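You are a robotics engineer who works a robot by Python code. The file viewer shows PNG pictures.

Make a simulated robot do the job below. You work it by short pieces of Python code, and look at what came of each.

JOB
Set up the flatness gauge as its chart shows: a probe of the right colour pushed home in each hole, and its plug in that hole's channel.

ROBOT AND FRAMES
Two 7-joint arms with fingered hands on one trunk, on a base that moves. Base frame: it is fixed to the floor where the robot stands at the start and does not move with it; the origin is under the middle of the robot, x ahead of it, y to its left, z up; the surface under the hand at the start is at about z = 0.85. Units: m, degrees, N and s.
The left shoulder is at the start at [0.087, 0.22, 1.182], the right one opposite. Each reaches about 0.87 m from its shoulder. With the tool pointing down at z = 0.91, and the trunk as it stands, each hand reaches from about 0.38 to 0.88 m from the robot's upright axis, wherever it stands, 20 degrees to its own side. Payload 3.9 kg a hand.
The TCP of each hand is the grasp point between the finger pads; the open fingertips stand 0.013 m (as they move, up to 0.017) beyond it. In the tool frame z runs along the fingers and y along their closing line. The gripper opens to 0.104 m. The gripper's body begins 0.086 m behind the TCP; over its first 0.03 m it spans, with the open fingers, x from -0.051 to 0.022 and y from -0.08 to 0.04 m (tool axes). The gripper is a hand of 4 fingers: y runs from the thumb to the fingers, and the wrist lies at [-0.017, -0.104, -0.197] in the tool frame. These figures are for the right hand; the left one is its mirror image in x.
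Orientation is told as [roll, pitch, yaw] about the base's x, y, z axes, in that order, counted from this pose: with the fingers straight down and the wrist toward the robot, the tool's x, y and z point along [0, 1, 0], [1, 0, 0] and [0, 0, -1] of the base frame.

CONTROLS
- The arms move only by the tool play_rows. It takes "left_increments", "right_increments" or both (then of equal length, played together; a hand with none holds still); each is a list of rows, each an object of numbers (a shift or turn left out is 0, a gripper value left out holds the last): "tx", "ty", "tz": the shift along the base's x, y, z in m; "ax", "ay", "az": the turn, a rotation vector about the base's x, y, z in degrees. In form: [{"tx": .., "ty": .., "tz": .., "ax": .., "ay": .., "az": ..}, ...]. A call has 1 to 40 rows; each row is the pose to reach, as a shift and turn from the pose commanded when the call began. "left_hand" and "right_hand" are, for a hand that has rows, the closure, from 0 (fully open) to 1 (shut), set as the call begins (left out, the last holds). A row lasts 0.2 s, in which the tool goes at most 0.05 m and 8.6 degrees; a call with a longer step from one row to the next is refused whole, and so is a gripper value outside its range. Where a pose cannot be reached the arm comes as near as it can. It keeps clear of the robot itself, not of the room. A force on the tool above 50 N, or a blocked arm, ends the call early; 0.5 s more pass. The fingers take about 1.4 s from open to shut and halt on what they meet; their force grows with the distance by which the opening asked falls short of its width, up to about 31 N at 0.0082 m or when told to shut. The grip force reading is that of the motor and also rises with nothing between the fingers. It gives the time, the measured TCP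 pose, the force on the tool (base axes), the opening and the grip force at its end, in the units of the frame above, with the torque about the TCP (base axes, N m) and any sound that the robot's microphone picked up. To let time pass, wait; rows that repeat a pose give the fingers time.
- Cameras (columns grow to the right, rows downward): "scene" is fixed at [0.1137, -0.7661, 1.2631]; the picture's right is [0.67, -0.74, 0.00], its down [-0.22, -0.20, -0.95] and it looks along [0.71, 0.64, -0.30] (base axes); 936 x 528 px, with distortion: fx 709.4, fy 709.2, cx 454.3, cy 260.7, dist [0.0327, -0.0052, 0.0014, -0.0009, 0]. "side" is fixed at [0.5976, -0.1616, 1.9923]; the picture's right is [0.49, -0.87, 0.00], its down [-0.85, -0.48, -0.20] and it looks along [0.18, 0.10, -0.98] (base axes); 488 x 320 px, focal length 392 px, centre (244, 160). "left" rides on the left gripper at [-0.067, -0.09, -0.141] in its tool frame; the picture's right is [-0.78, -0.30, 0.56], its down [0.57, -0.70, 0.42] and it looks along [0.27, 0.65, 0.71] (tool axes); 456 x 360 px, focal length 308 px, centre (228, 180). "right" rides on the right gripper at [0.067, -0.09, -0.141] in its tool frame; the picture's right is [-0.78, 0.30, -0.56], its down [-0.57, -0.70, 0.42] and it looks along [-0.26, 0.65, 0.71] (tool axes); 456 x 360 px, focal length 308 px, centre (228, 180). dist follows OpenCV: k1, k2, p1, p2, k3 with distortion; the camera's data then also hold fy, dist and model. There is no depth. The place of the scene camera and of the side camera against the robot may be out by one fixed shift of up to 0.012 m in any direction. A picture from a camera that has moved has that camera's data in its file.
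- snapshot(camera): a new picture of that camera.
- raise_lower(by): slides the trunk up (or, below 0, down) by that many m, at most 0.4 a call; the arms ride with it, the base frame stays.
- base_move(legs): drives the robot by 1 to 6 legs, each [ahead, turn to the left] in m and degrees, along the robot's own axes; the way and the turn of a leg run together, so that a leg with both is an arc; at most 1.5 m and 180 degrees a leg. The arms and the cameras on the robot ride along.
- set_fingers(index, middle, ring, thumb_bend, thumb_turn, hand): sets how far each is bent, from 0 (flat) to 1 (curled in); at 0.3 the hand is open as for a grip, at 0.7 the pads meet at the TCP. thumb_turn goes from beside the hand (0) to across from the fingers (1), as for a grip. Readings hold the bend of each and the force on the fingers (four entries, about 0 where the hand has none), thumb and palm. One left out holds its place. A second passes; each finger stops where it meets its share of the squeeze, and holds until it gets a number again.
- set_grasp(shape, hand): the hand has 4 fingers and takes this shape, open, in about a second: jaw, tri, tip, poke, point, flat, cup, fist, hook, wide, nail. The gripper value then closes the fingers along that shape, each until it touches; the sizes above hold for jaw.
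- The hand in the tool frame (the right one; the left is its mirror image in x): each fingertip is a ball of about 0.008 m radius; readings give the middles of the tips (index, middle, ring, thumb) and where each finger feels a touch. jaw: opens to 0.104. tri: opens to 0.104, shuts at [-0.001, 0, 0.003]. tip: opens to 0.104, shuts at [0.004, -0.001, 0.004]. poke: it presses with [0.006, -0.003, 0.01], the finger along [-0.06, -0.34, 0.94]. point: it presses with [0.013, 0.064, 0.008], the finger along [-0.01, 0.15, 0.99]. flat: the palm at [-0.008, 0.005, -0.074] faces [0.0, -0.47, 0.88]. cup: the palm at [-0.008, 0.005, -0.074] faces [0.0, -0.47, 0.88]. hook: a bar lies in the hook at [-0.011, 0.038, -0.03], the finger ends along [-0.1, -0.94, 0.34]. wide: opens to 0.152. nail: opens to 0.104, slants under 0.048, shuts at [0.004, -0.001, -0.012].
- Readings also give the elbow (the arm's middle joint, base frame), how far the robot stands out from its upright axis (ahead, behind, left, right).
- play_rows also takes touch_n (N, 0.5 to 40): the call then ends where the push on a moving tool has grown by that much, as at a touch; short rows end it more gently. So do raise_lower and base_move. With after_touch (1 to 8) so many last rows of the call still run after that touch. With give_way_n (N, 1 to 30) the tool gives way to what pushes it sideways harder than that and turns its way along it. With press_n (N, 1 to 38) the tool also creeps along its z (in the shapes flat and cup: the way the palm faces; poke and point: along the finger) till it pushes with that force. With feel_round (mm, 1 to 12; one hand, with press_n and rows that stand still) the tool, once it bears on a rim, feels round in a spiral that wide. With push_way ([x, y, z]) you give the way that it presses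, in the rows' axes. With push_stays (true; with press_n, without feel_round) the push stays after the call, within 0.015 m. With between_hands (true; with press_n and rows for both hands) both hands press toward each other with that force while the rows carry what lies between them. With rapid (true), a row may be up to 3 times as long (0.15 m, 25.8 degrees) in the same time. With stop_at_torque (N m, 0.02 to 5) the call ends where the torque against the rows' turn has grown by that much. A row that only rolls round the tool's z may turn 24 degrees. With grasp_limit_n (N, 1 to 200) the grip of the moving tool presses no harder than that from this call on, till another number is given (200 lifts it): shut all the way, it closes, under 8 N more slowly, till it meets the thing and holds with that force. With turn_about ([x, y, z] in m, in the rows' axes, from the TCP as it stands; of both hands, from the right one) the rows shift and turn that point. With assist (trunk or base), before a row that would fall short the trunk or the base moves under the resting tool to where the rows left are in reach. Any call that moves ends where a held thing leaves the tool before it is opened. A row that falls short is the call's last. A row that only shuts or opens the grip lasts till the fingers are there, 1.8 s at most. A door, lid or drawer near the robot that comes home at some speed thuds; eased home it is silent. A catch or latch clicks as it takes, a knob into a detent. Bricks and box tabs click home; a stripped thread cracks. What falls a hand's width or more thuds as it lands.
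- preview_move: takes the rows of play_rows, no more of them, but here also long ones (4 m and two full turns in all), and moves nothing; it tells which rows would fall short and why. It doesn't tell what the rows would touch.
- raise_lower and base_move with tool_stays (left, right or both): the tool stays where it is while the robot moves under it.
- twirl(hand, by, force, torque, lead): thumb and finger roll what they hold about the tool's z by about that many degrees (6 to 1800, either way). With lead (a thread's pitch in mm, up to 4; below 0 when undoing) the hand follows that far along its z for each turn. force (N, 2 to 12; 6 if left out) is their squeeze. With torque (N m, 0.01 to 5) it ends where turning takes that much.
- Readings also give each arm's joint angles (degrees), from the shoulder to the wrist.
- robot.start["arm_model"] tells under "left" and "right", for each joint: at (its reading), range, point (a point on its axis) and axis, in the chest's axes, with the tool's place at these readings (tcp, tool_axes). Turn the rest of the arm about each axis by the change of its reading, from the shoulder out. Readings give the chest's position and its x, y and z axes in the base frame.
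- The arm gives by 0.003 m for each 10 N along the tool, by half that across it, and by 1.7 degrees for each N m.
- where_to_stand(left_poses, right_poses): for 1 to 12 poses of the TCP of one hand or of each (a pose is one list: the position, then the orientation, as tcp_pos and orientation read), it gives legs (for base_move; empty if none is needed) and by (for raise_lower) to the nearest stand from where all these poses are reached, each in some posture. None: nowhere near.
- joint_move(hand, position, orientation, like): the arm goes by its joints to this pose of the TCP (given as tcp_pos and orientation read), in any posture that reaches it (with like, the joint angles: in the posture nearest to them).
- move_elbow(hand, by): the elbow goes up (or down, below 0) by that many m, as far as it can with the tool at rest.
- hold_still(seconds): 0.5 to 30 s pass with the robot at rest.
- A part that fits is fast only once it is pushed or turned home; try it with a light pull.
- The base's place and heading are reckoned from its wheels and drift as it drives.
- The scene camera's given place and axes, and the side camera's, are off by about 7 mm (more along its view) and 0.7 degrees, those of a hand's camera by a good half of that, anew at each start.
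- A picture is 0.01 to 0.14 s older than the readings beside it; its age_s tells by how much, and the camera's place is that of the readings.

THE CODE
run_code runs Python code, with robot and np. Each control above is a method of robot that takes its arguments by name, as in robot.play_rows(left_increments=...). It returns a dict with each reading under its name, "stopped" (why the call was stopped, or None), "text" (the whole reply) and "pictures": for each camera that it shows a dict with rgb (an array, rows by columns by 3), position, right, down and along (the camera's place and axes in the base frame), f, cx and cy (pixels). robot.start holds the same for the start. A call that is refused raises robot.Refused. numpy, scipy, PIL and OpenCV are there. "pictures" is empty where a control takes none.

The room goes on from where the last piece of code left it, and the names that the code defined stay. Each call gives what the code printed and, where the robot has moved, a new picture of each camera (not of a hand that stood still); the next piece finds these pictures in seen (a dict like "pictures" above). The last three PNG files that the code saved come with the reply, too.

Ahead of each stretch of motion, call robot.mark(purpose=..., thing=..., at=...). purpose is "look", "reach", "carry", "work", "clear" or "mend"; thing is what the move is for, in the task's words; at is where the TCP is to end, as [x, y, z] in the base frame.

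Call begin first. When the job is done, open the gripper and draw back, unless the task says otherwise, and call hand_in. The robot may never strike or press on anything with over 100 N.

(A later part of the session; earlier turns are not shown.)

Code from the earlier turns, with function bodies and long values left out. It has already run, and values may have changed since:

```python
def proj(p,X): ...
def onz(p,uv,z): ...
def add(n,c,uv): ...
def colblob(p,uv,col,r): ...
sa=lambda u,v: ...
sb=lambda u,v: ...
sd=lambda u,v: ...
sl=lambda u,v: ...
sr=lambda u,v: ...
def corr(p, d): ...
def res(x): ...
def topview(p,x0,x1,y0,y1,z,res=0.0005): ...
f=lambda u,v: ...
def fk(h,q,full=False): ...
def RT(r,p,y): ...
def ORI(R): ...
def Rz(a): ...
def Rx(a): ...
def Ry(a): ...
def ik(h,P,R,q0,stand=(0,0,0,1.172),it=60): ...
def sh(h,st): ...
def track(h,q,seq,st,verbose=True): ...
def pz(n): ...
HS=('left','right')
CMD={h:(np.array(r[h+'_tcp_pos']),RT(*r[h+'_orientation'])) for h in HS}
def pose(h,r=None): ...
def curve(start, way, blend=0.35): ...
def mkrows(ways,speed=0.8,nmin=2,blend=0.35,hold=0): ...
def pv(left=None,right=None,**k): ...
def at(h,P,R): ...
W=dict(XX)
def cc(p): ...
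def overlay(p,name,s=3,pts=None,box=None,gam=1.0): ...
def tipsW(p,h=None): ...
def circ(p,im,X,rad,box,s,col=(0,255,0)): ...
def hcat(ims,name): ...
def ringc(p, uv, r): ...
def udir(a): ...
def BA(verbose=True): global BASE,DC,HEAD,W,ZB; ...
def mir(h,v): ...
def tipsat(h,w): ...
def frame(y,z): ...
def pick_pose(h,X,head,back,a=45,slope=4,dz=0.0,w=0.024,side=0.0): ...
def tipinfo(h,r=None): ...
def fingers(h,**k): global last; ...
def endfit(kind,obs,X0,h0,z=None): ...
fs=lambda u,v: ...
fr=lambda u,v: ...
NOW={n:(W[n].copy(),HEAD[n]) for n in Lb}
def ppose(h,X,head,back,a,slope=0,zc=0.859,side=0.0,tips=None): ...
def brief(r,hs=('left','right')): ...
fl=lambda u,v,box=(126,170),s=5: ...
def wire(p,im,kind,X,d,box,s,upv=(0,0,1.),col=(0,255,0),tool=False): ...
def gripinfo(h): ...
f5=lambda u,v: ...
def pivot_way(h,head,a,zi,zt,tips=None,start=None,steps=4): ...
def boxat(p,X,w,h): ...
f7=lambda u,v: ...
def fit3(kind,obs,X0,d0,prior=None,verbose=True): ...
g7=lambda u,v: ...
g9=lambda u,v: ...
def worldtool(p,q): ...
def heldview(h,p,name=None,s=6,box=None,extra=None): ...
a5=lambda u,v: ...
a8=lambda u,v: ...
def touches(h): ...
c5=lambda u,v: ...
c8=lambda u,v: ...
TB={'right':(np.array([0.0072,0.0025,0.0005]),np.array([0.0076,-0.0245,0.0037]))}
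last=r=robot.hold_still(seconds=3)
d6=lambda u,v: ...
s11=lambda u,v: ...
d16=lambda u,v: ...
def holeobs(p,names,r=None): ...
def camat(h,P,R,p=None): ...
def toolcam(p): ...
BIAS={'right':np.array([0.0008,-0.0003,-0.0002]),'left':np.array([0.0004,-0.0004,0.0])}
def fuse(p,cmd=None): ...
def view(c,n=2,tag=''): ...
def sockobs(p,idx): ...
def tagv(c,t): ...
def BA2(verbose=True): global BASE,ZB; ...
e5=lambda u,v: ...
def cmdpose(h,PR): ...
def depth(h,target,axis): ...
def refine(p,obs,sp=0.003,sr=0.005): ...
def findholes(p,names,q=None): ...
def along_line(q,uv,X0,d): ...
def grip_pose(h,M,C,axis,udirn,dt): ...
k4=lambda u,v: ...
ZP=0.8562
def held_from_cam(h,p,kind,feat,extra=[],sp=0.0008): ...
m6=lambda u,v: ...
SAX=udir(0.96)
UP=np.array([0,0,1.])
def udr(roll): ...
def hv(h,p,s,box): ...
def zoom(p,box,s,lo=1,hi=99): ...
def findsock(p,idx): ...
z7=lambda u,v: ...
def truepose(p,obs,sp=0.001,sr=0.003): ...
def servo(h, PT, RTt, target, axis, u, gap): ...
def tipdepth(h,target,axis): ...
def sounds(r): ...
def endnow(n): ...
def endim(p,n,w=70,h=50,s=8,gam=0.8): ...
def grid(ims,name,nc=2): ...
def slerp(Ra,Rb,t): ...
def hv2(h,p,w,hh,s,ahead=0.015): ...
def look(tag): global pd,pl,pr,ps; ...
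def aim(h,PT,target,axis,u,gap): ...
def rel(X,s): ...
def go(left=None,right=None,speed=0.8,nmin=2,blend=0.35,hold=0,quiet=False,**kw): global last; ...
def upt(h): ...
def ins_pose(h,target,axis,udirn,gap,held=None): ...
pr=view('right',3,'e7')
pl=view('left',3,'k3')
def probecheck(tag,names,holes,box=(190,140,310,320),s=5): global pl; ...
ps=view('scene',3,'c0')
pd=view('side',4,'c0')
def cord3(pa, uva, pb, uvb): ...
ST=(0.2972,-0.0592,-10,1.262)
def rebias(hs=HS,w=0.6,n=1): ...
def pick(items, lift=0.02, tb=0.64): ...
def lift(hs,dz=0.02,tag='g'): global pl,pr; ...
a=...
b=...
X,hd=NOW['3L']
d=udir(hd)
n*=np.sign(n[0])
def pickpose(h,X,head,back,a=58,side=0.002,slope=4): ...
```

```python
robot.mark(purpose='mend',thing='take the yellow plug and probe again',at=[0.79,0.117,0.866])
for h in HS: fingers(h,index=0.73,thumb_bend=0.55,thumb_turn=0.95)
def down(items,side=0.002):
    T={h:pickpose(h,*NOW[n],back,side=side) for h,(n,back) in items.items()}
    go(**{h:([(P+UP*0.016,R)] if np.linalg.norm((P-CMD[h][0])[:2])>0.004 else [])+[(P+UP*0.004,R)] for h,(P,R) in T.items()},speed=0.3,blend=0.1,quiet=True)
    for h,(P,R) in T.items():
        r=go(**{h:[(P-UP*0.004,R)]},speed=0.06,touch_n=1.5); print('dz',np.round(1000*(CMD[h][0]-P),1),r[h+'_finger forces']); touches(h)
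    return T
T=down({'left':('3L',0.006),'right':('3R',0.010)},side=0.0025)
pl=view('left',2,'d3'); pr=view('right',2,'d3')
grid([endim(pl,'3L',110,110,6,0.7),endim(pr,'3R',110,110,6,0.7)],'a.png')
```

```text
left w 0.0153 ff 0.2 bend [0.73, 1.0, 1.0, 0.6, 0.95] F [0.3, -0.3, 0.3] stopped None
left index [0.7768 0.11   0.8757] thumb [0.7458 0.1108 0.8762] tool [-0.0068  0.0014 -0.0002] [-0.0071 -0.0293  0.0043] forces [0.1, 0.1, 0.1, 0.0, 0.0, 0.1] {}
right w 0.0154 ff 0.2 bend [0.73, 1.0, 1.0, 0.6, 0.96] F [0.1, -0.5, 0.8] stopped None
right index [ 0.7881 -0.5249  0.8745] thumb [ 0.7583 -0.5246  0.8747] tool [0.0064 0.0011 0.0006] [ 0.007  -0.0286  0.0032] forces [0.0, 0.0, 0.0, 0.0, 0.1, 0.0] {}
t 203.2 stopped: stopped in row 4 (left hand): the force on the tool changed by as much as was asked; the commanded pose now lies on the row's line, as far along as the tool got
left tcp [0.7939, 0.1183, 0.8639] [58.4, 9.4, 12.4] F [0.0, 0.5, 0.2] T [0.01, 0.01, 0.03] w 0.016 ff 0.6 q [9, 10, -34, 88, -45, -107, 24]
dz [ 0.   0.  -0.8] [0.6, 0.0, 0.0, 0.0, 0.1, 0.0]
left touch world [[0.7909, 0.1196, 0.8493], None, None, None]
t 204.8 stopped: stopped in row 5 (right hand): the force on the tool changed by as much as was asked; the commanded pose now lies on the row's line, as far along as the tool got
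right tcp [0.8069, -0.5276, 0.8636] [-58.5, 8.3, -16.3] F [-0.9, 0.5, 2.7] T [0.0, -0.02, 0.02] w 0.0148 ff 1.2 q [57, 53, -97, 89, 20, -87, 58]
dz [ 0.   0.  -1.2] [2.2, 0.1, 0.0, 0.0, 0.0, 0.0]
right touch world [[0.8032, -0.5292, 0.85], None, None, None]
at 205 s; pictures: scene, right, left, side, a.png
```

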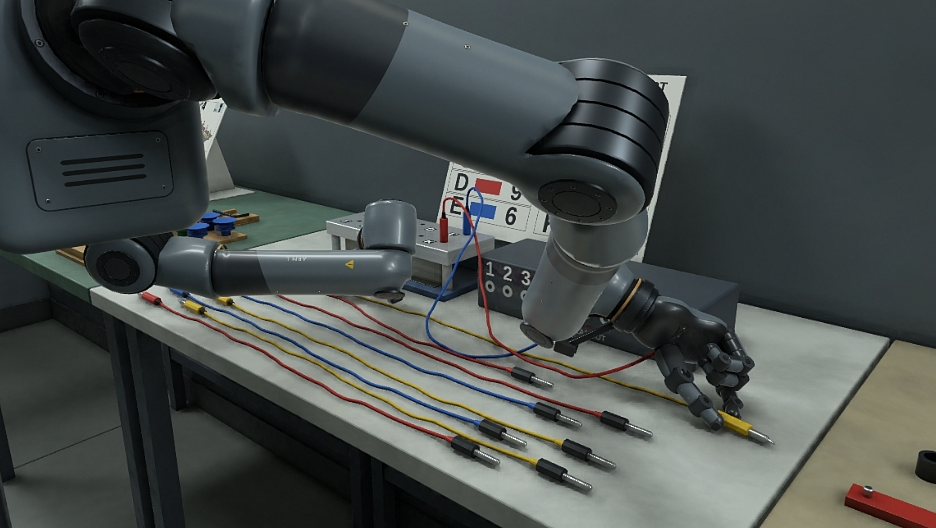

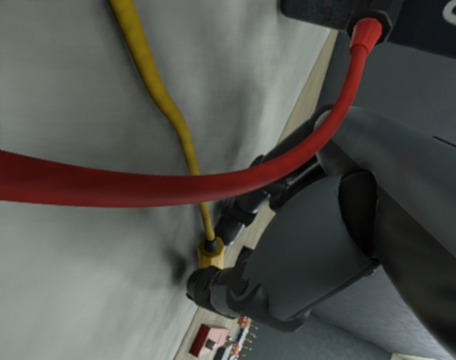

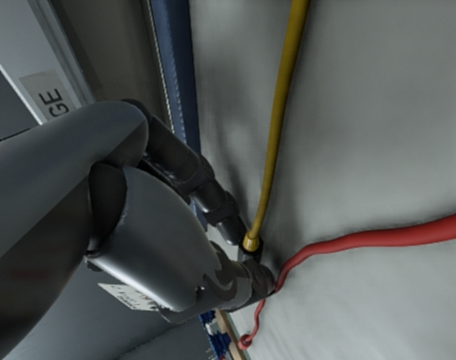

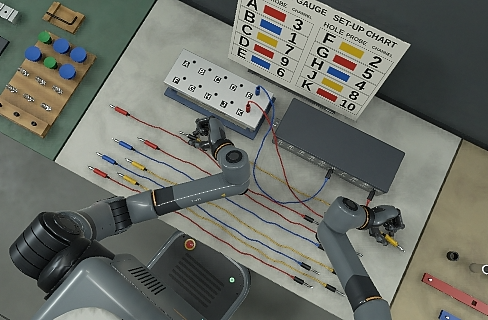

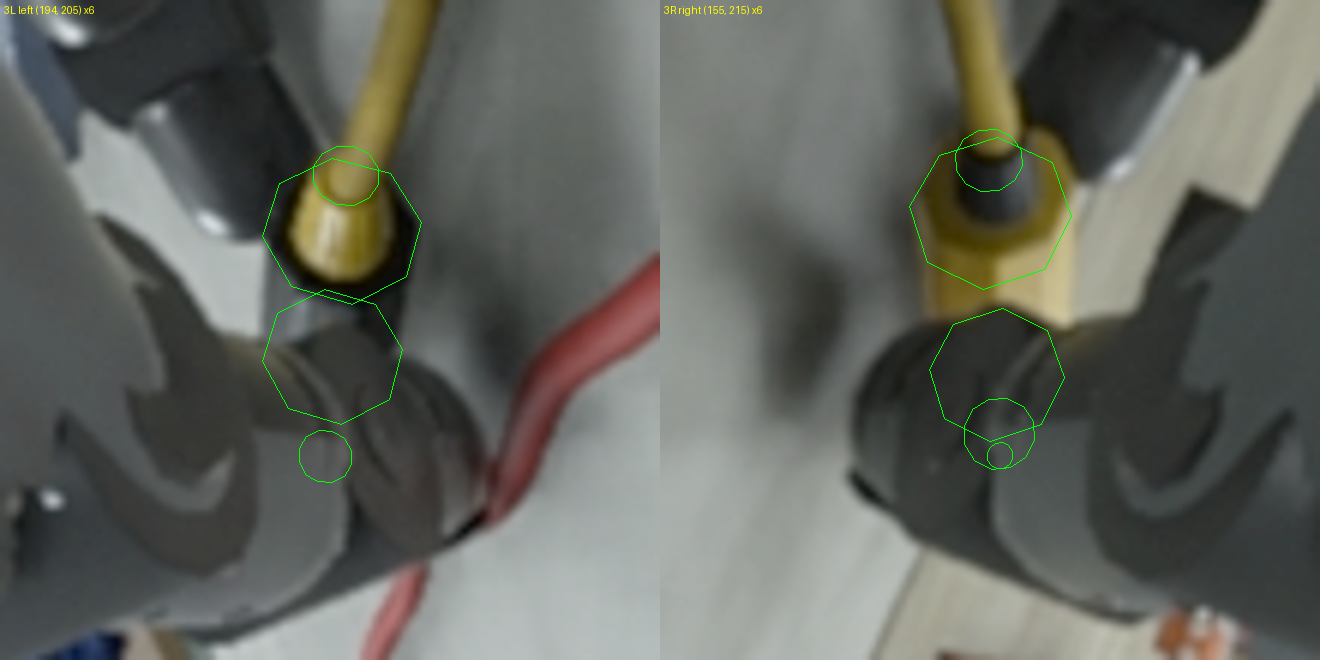

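```python
for h in HS: fingers(h,thumb_bend=0.63); gripinfo(h); touches(h)
```

```text
left w 0.0088 ff 13.7 bend [0.72, 1.0, 1.0, 0.62, 0.97] F [-0.5, 0.8, 3.3] stopped None
left index [0.7974 0.1175 0.8576] thumb [0.7732 0.1144 0.861 ] tool [-0.0064  0.0047  0.0012] [-0.0058 -0.0198  0.0033] forces [14.1, 0.0, 0.1, 0.0, 13.4, 0.0] {'left_touch': [[-0.0091, 0.0003, 0.0032], None, None, [-0.0077, -0.0145, 0.0039]]}
left pinch centre [-0.0061 -0.0076  0.0022] line [-0.0244  0.9961 -0.0854] contacts [([-2.7, -4.4, 2.0], 36), ([-1.9, 5.3, 0.6], 21)]
left touch world [[0.7925, 0.1168, 0.855], None, None, [0.7781, 0.115, 0.8583]]
right w 0.0094 ff 13.5 bend [0.71, 1.0, 1.0, 0.65, 0.98] F [-2.1, 1.3, 5.7] stopped None
right index [ 0.8127 -0.5254  0.8572] thumb [ 0.7909 -0.5227  0.8626] tool [0.0088 0.0077 0.0012] [ 0.0051 -0.0145  0.0031] forces [14.3, 0.1, 0.0, 0.1, 12.1, 0.0] {'right_touch': [[0.0095, 0.0049, 0.0035], None, None, [0.0071, -0.0107, 0.0045]]}
right pinch centre [ 0.007  -0.0034  0.0022] line [ 0.1638  0.9829 -0.0841] contacts [([0.7, -2.8, 2.3], 40), ([2.0, 3.8, 1.4], 29)]
right touch world [[0.8093, -0.5261, 0.8559], None, None, [0.7941, -0.5238, 0.8596]]
at 208 s; pictures: scene, right, left, side
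```

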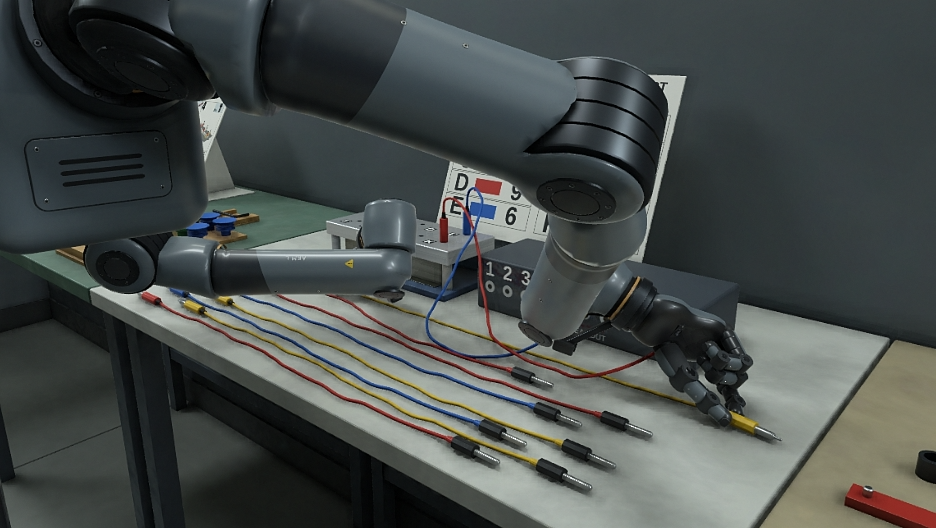

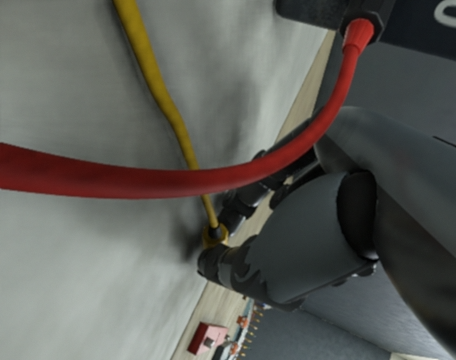

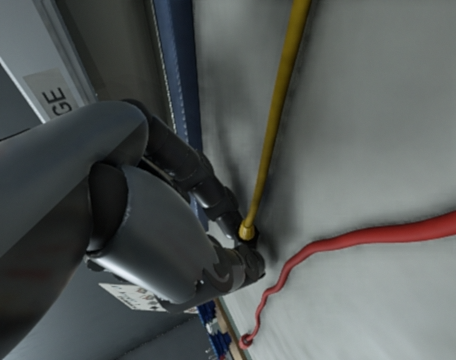

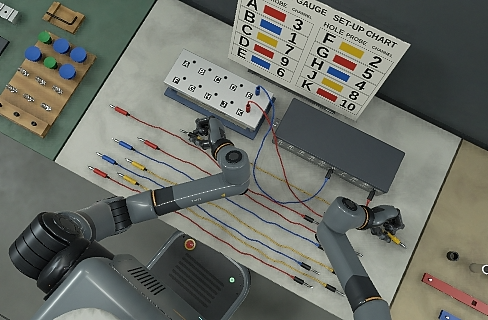

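```python
robot.mark(purpose='carry',thing='yellow lead: plug to channel 2, probe to hole F',at=[0.83,-0.155,0.897])
def lift(hs,dz=0.015,tag='g',dxy=None,speed=0.1):
    r=go(**{h:[(CMD[h][0]+UP*dz+(np.zeros(3) if dxy is None else dxy[h]),CMD[h][1])] for h in hs},speed=speed)
    for h in hs: gripinfo(h); print(r[h+'_finger forces'],r[h+'_bend'])
    look(tag); ims=[]
    if 'left' in hs: ims.append(zoom(pl,(215,195,280,305),8))
    if 'right' in hs: ims.append(zoom(pr,(180,195,245,305),8))
    hcat(ims,'a.png')
lift(HS,tag='g3b',dxy={'left':np.array([0,-0.003,0]),'right':np.array([0,0.003,0])})
```

```text
t 209.1 stopped: None
left tcp [0.7934, 0.1164, 0.8784] [58.5, 9.5, 12.3] F [-0.2, -0.3, -0.9] T [0.03, -0.02, -0.01] w 0.0088 ff 11.3 q [9, 10, -34, 89, -45, -108, 22]
right tcp [0.8059, -0.5259, 0.8779] [-58.6, 8.3, -16.4] F [0.1, 0.7, 0.0] T [-0.01, 0.01, 0.02] w 0.0094 ff 9.1 q [58, 55, -96, 92, 20, -88, 57]
left pinch centre [-0.0065 -0.0075  0.0021] line [-0.0563  0.9933 -0.1005] contacts [([0.1, -4.4, 0.8], 5), ([-1.8, 6.4, -0.5], 13)]
[12.1, 0.1, 0.1, 0.0, 12.2, 0.1] [0.72, 1.0, 1.0, 0.62, 0.97]
right pinch centre [ 0.0079 -0.0023  0.0011] line [ 0.0083  0.9998 -0.0166] contacts [([0.6, -4.9, 2.2], 24), ([1.1, 5.9, 3.0], 29)]
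[9.3, 0.1, 0.0, 0.0, 9.4, 0.0] [0.7, 1.0, 1.0, 0.65, 0.97]
at 209 s; pictures: scene, right, left, side, a.png
```

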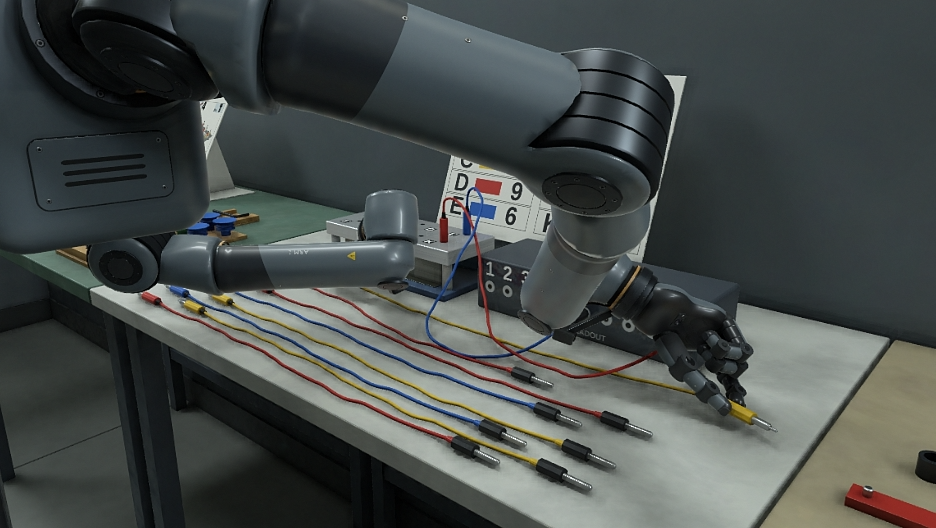

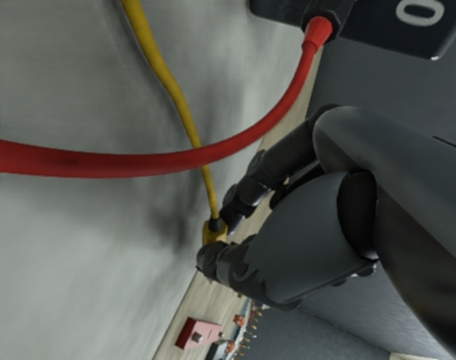

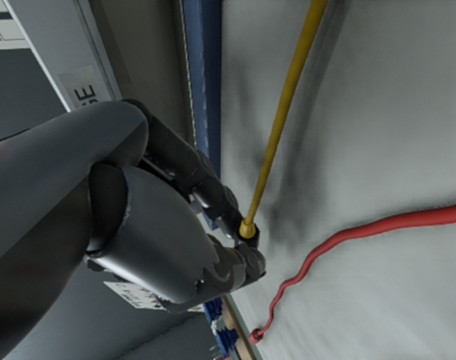

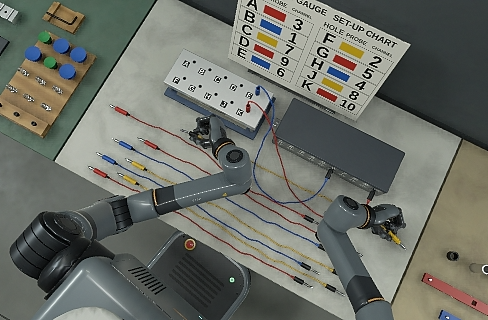

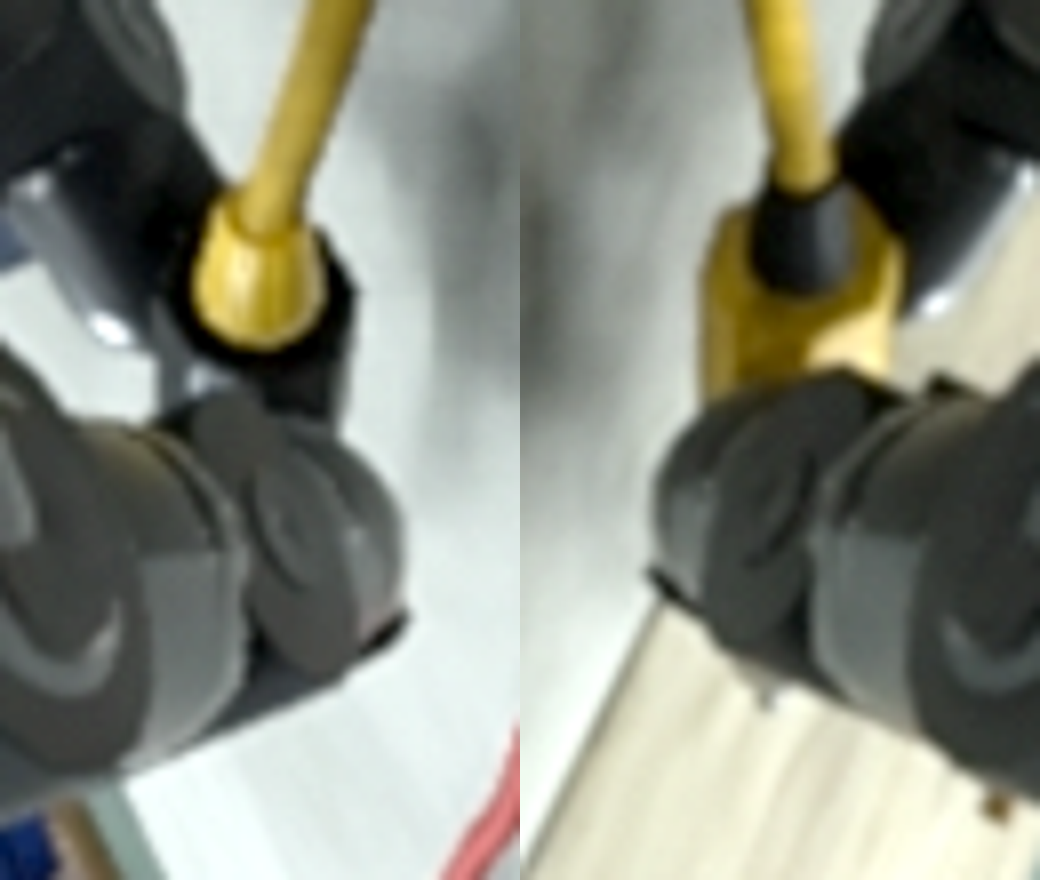

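```python
hcat([zoom(ps,(690,385,790,445),9),zoom(pd,(372,220,412,260),13),zoom(pd,(172,115,222,155),13)],'a.png')
```

```text
at 209 s; pictures: none, as the robot has not moved
```

```python
import os
hcat([zoom(ps,(690,385,790,445),9),zoom(pd,(372,220,412,260),13),zoom(pd,(172,115,222,155),13)],'z1.png'); print(os.getcwd(),[(f,os.path.getsize(f)) for f in os.listdir('.') if f.endswith('png')][:8])
```

```text
/workdir/runs/start0 [('a.png', 608351), ('c.png', 1025805), ('z1.png', 608351), ('b.png', 846263)]
at 209 s; pictures: none, as the robot has not moved
```

View /workdir/runs/start0/z1.png

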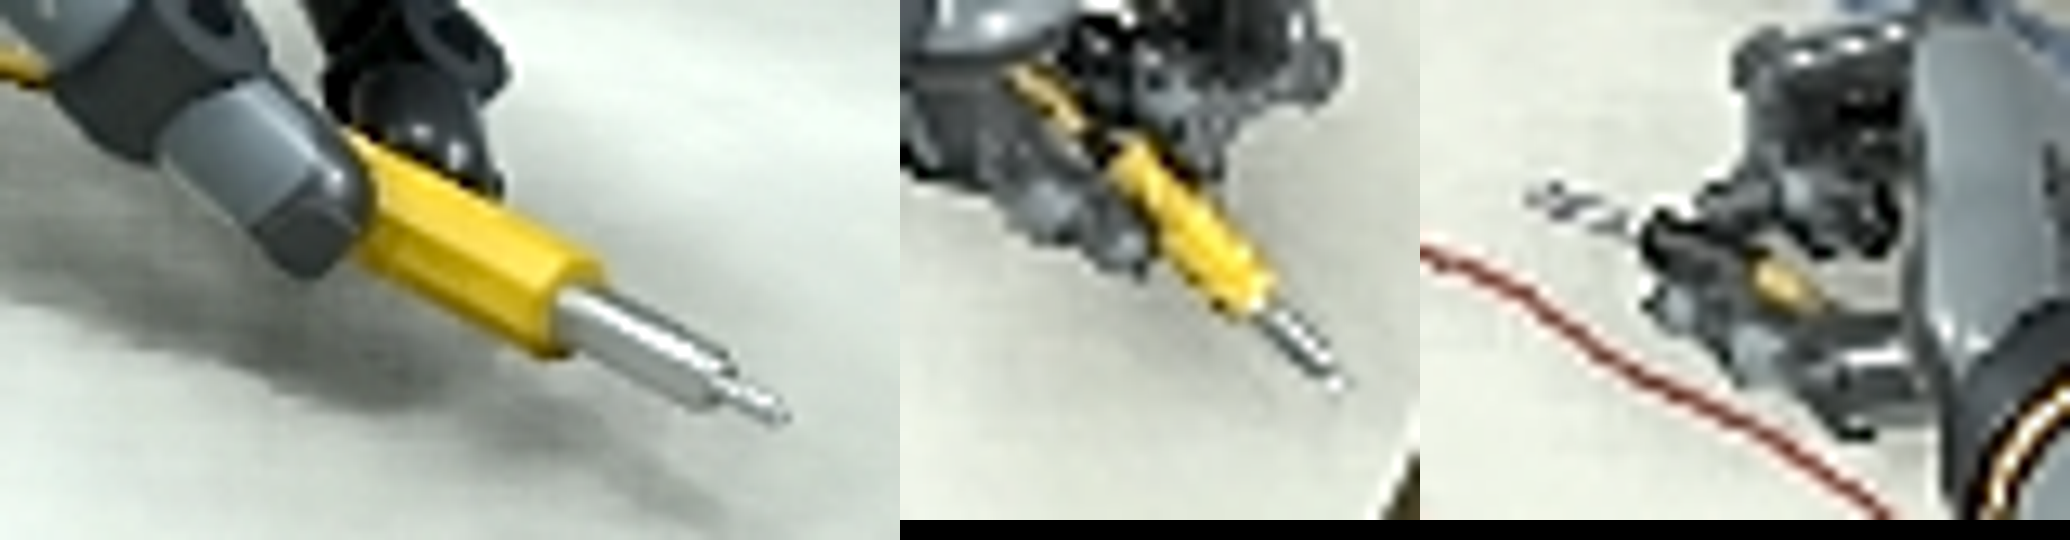

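```python
def intool(p,h):
    P,R=tagv(h,p['tag'])['pose']; q=dict(cc(p))
    q['position']=R.T@(np.array(q['position'])-P)
    for k in ('right','down','along'): q[k]=R.T@np.array(q[k])
    return q
held_from_cam('right',pr,'probe',[('rear',(215.4,228.5),0.7),('boot',(215.6,216.5),1.2),('tip',(210.8,282.5),1.0)],extra=[(intool(ps,'right'),'front',(754.2,419.4),0.8),(intool(ps,'right'),'tip',(777.8,431.4),0.8),(intool(pd,'right'),'front',(399.2,242.9),0.6)],sp=0.003)
held_from_cam('left',pl,'plug',[('rear',(215+258/8,195+298/8),0.7),('boot',(215+270/8,195+208/8),1.2)],extra=[(intool(pd,'left'),'tip',(172+(1530-1420)/13,115+188/13),0.6),(intool(pd,'left'),'front',(172+(1650-1420)/13,115+235/13),0.6)])
grid([hv2('left',pl,110,110,5),hv2('left',pd,46,46,12),hv2('right',pr,110,110,5),hv2('right',ps,90,90,6)],'a.png',2)
P2,R2=cmdpose('left',ins_pose('left',W['s2'],SAX,udr(0),0.012)); Pl,Rl=CMD['left']; print(P2,ORI(R2))
wl=[(np.array([0.775,0.06,0.96]),slerp(Rl,R2,0.25)),(np.array([0.785,-0.10,0.975]),slerp(Rl,R2,0.85)),(P2+UP*0.05-SAX*0.005,R2),(P2,R2)]
pv(left=wl,speed=0.7); q=track('left',last['left_joint angles'],[(str(i),*w) for i,w in enumerate(wl)],ST)
```

```text
probe [ 0.0047 -0.0017  0.0126] [-0.5281 -0.0228  0.8489] [-0.1 -0.4  0.4  0.7  0.7 -0.2  0.   0.5 -0.7  0.3  0.4  0.7 -0.6 -0.  -0.4]
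pinch along -11.5 off [-2.9 -0.1 -1.8] tilt 58.1
plug [-0.0071 -0.0069  0.0034] [0.6117 0.0537 0.7892] [-0.3 -0.4  0.3  0.4  0.1  0.1 -0.3 -0.1  0.1  0.3 -0.1]
pinch along -0.8 off [ 1.   0.2 -0.8] tilt 52.2
[ 0.8256 -0.1661  0.8987] [ 52.2367   0.314  -85.9619]
rows 19
every row is in reach
left fingertips at the last pose, as now bent (base frame): [[0.826, -0.169, 0.892], [0.791, -0.16, 0.941], [0.798, -0.157, 0.959], [0.826, -0.145, 0.891]]
     0 [ -5  -4 -34 110 -62 -91  -6] err 0.000 jump   5 elbow [0.4  0.11 0.97]
     1 [ -3  13 -48 125 -27 -64 -29] err 0.000 jump   4 elbow [0.42 0.19 0.98]
     2 [  8  17 -48 115 -11 -53 -33] err 0.000 jump   1 elbow [0.48 0.2  0.98]
     3 [  7  18 -49 108 -15 -44 -29] err 0.000 jump   0 elbow [0.47 0.2  0.98]
at 209 s; pictures: scene, side, a.png
```

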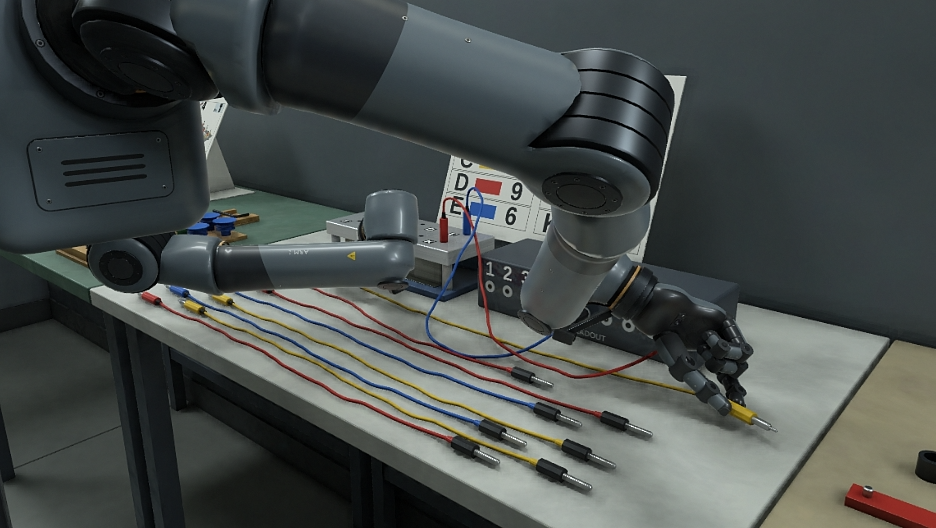

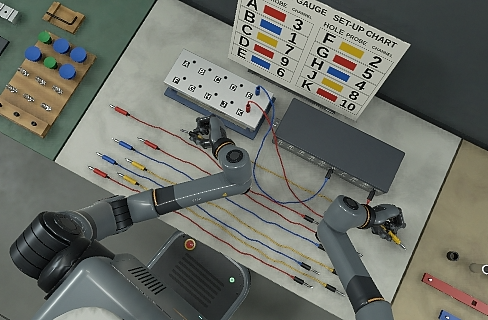

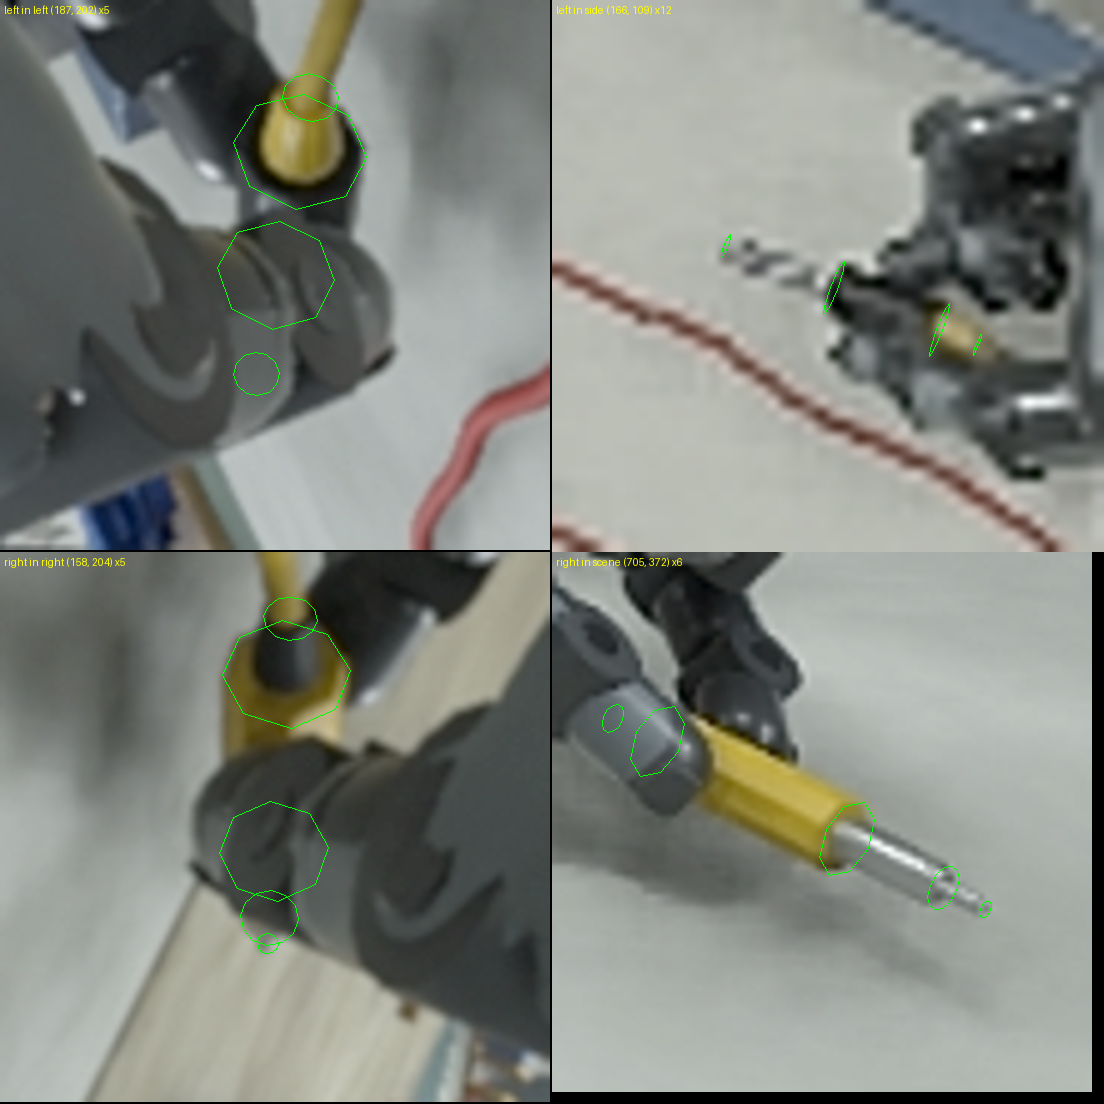

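```python
r=go(left=wl,speed=0.7)
for h in HS: gripinfo(h); print(r[h+'_finger forces'])
rebias(('left',),0.5); look('i3')
grid([hv2('left',pl,130,130,5,0.025),hv2('left',pd,54,54,12),hv2('left',ps,81,81,8)],'a.png',2)
```

```text
t 213.4 stopped: None
left tcp [0.8288, -0.1656, 0.8969] [52.1, 0.1, -85.9] F [-0.2, -0.2, 0.3] T [0.03, 0.0, -0.01] w 0.0086 ff 11.9 q [12, 24, -54, 108, -15, -44, -20]
left pinch centre [-0.0067 -0.0073  0.0019] line [-0.0408  0.9948 -0.0938] contacts [([-1.6, -5.0, 1.2], 21), ([-1.8, 6.9, -0.4], 12)]
[11.7, 0.0, 0.0, 0.0, 11.8, 0.0]
right pinch centre [ 0.0079 -0.0023  0.0011] line [ 0.0083  0.9998 -0.0166] contacts [([1.1, -5.0, 2.6], 29), ([2.0, 6.7, 2.9], 28)]
[9.4, 0.0, 0.1, 0.0, 9.3, 0.0]
left err-bias [-0.4 -1.4 -0.8]
at 214 s; pictures: scene, left, side, a.png
```

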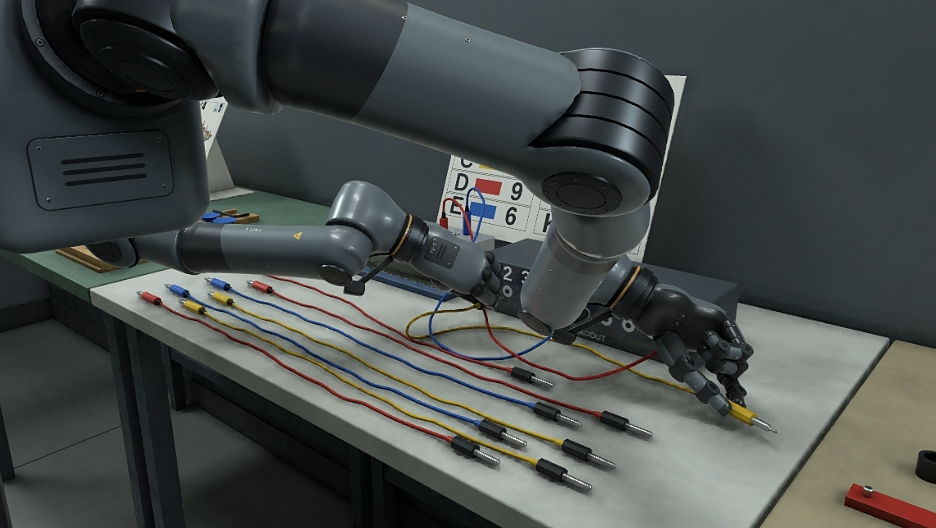

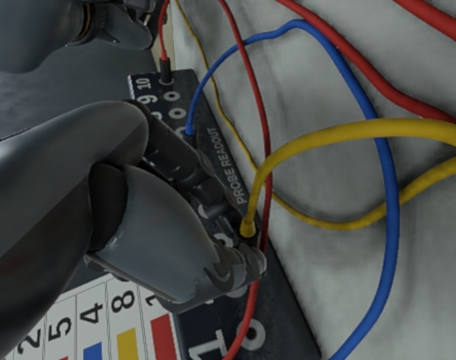

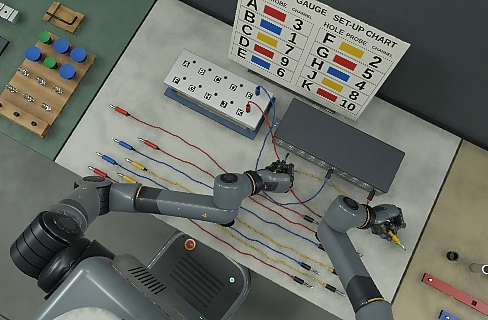

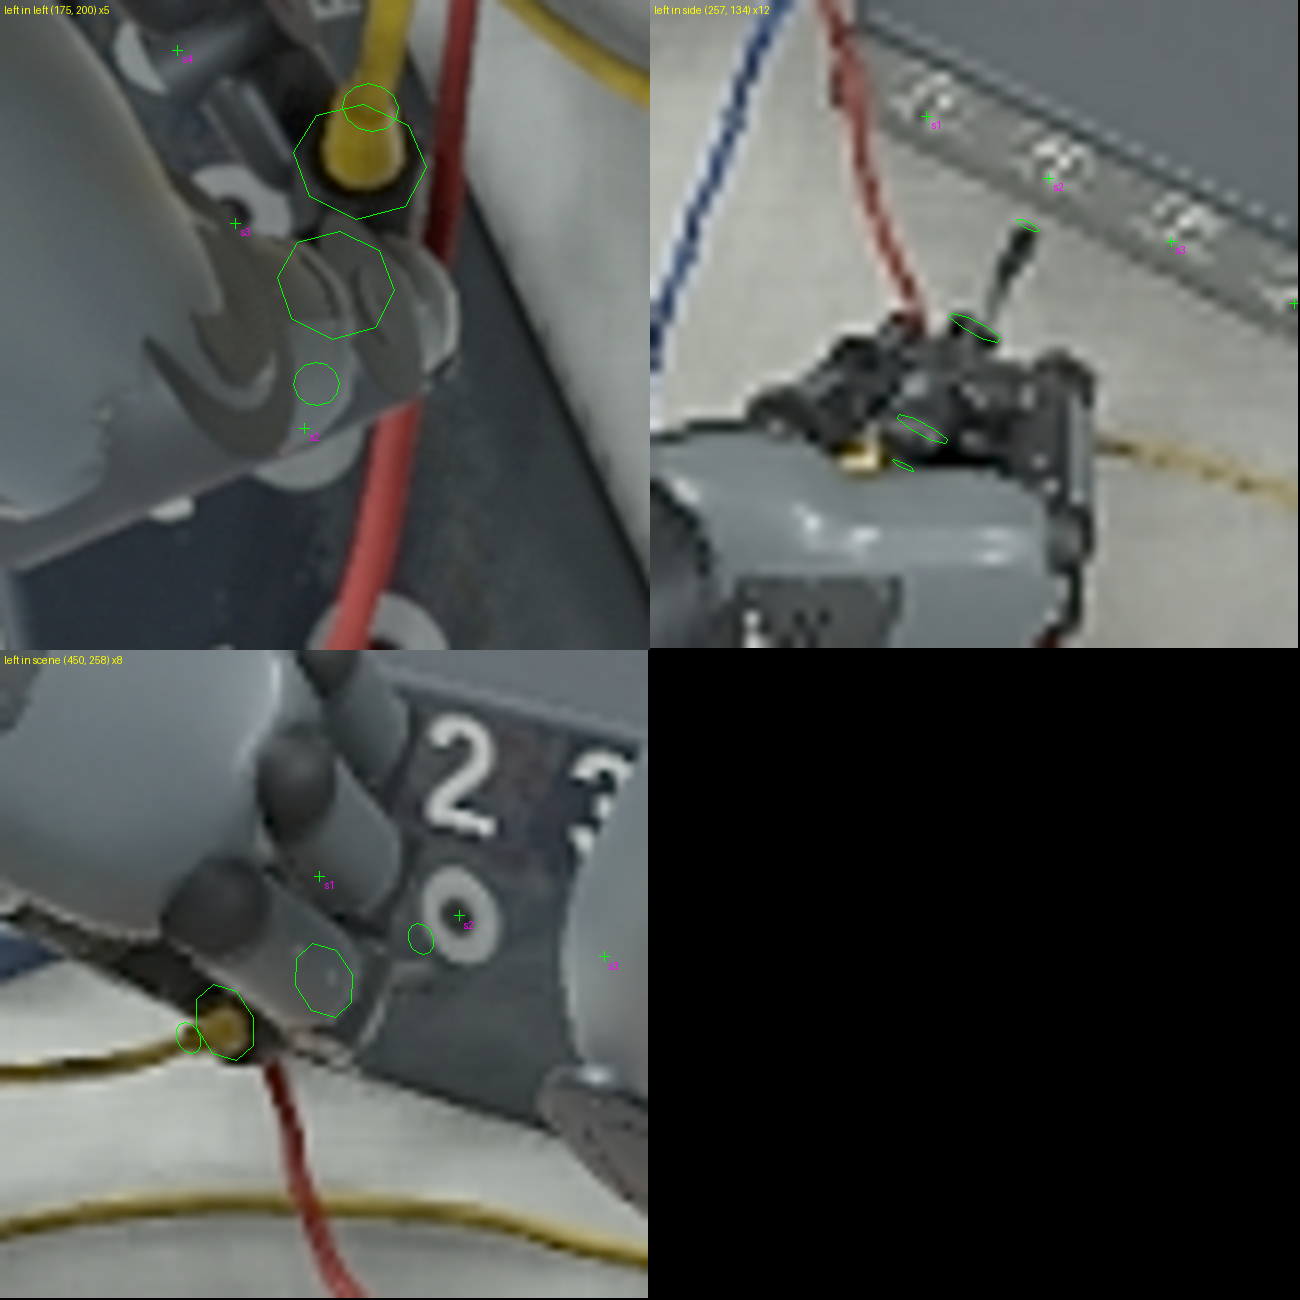

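```python
hcat([zoom(ps,(468,280,518,315),16),zoom(pd,(272,142,302,172),18)],'a.png'); zoom(pl,(200,200,280,320),7).save('b.png')
```

```text
at 214 s; pictures: a.png, b.png
```

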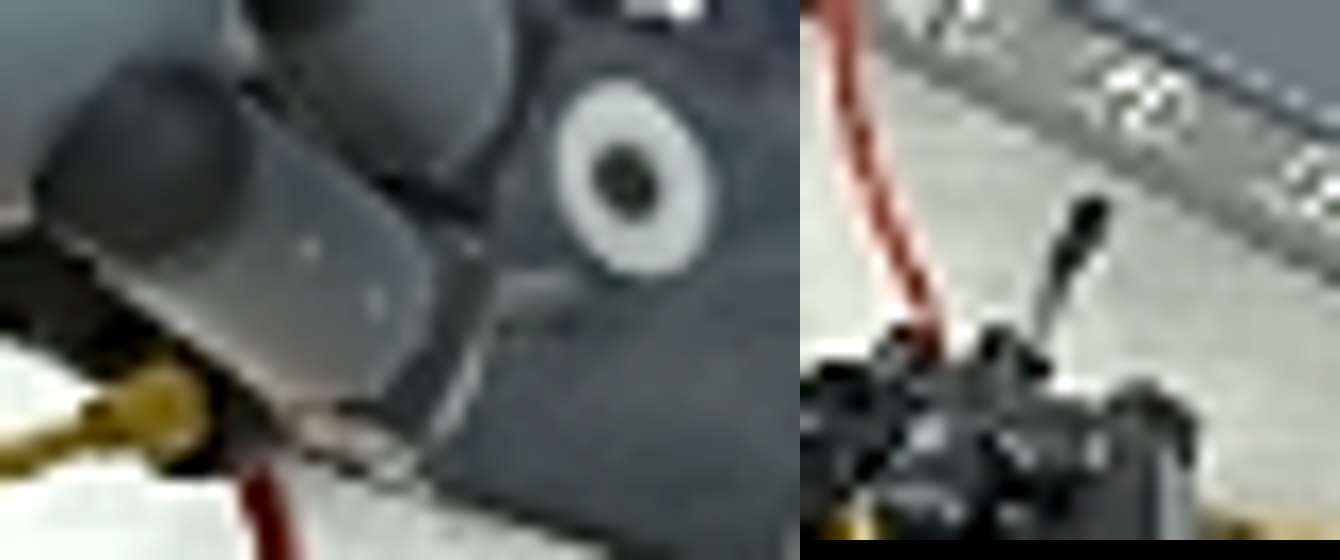

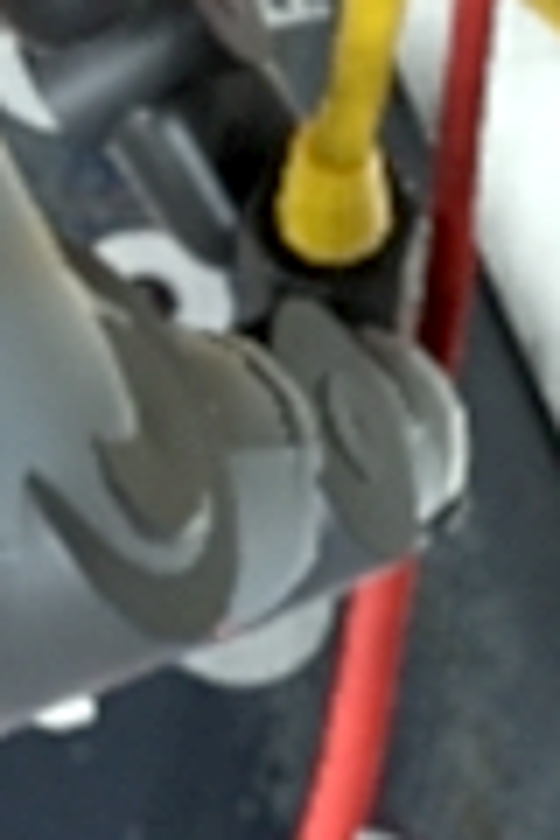

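```python
held_from_cam('left',pl,'plug',[('rear',(247.6,230.7),0.7),('boot',(249.3,219.3),1.2)],extra=[(intool(pd,'left'),'tip',(288.3,153.3),0.4),(intool(ps,'left'),'tip',(503.75,298.9),0.5),(intool(ps,'left'),'rear',(478.5,305.6),0.6)],sp=0.0015)
print('s3 in hand cam',proj(cc(pl),W['s3']),(200+153/7,200+297/7),' s2 in scene',proj(cc(ps),W['s2']),(468+625/16,280+183/16))
A2=aim('left',pl['pose'],W['s2'],SAX,udr(0),0.004)
grid([hv2('left',pl,110,110,5,0.025),hv2('left',pd,46,46,12),hv2('left',ps,55,55,10)],'a.png',3)
```

```text
plug [-0.0088 -0.0058  0.0051] [0.5269 0.0612 0.8477] [ 0.6 -0.5 -0.9  1.   0.9  0.5 -0.9 -0.5  0.5 -0.5  1.3 -0.4 -0.8]
pinch along -1.6 off [ 3.  -0.7 -1.8] tilt 58.1
s3 in hand cam [[222.1421 244.6112]] (221.85714285714286, 242.42857142857144)  s2 in scene [[507.3971 291.2116]] (507.0625, 291.4375)
left tip gap 12.5 off [ 0.  -2.2 -7.7] axis err 6.0 move [7.2 2.  3.3] true-cmd [ 3.1  1.2 -1.8]
at 214 s; pictures: a.png
```

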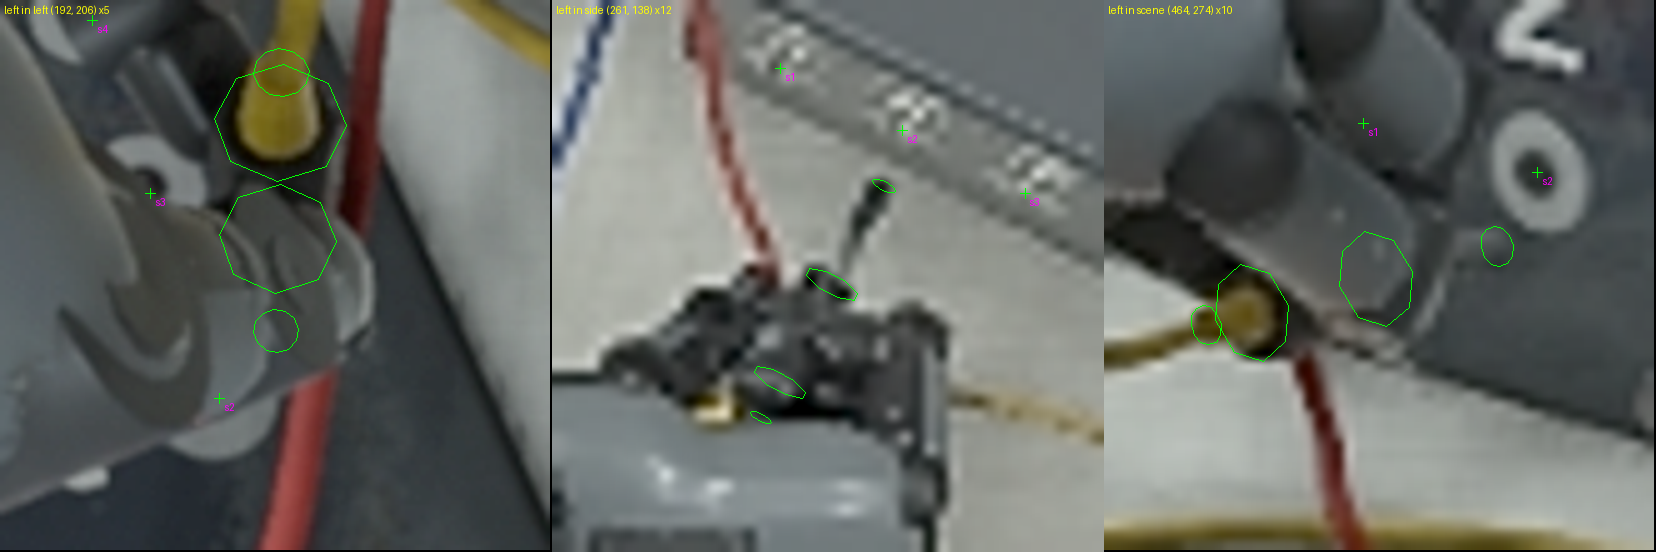

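```python
robot.mark(purpose='work',thing='yellow plug into channel 2',at=(A2[0]+SAX*0.032).tolist())
r=go(left=[A2],speed=0.3); look('i3b')
hcat([zoom(ps,(478,275,523,310),16),hv2('left',ps,45,45,12,0.03),hv2('left',pd,30,30,14,0.03)],'a.png'); hv2('left',pl,110,110,6,0.025).save('b.png'); depth('left',W['s2'],SAX)
```

```text
t 214.8 stopped: None
left tcp [0.8364, -0.1631, 0.9009] [58.5, -0.1, -85.4] F [0.2, -0.7, 0.2] T [0.03, 0.01, -0.01] w 0.0086 ff 11.5 q [9, 23, -53, 105, -25, -39, -18]
tip in by -3.5 mm, off [ 0.  -0.1  0.9]
at 215 s; pictures: scene, left, side, a.png, b.png
```

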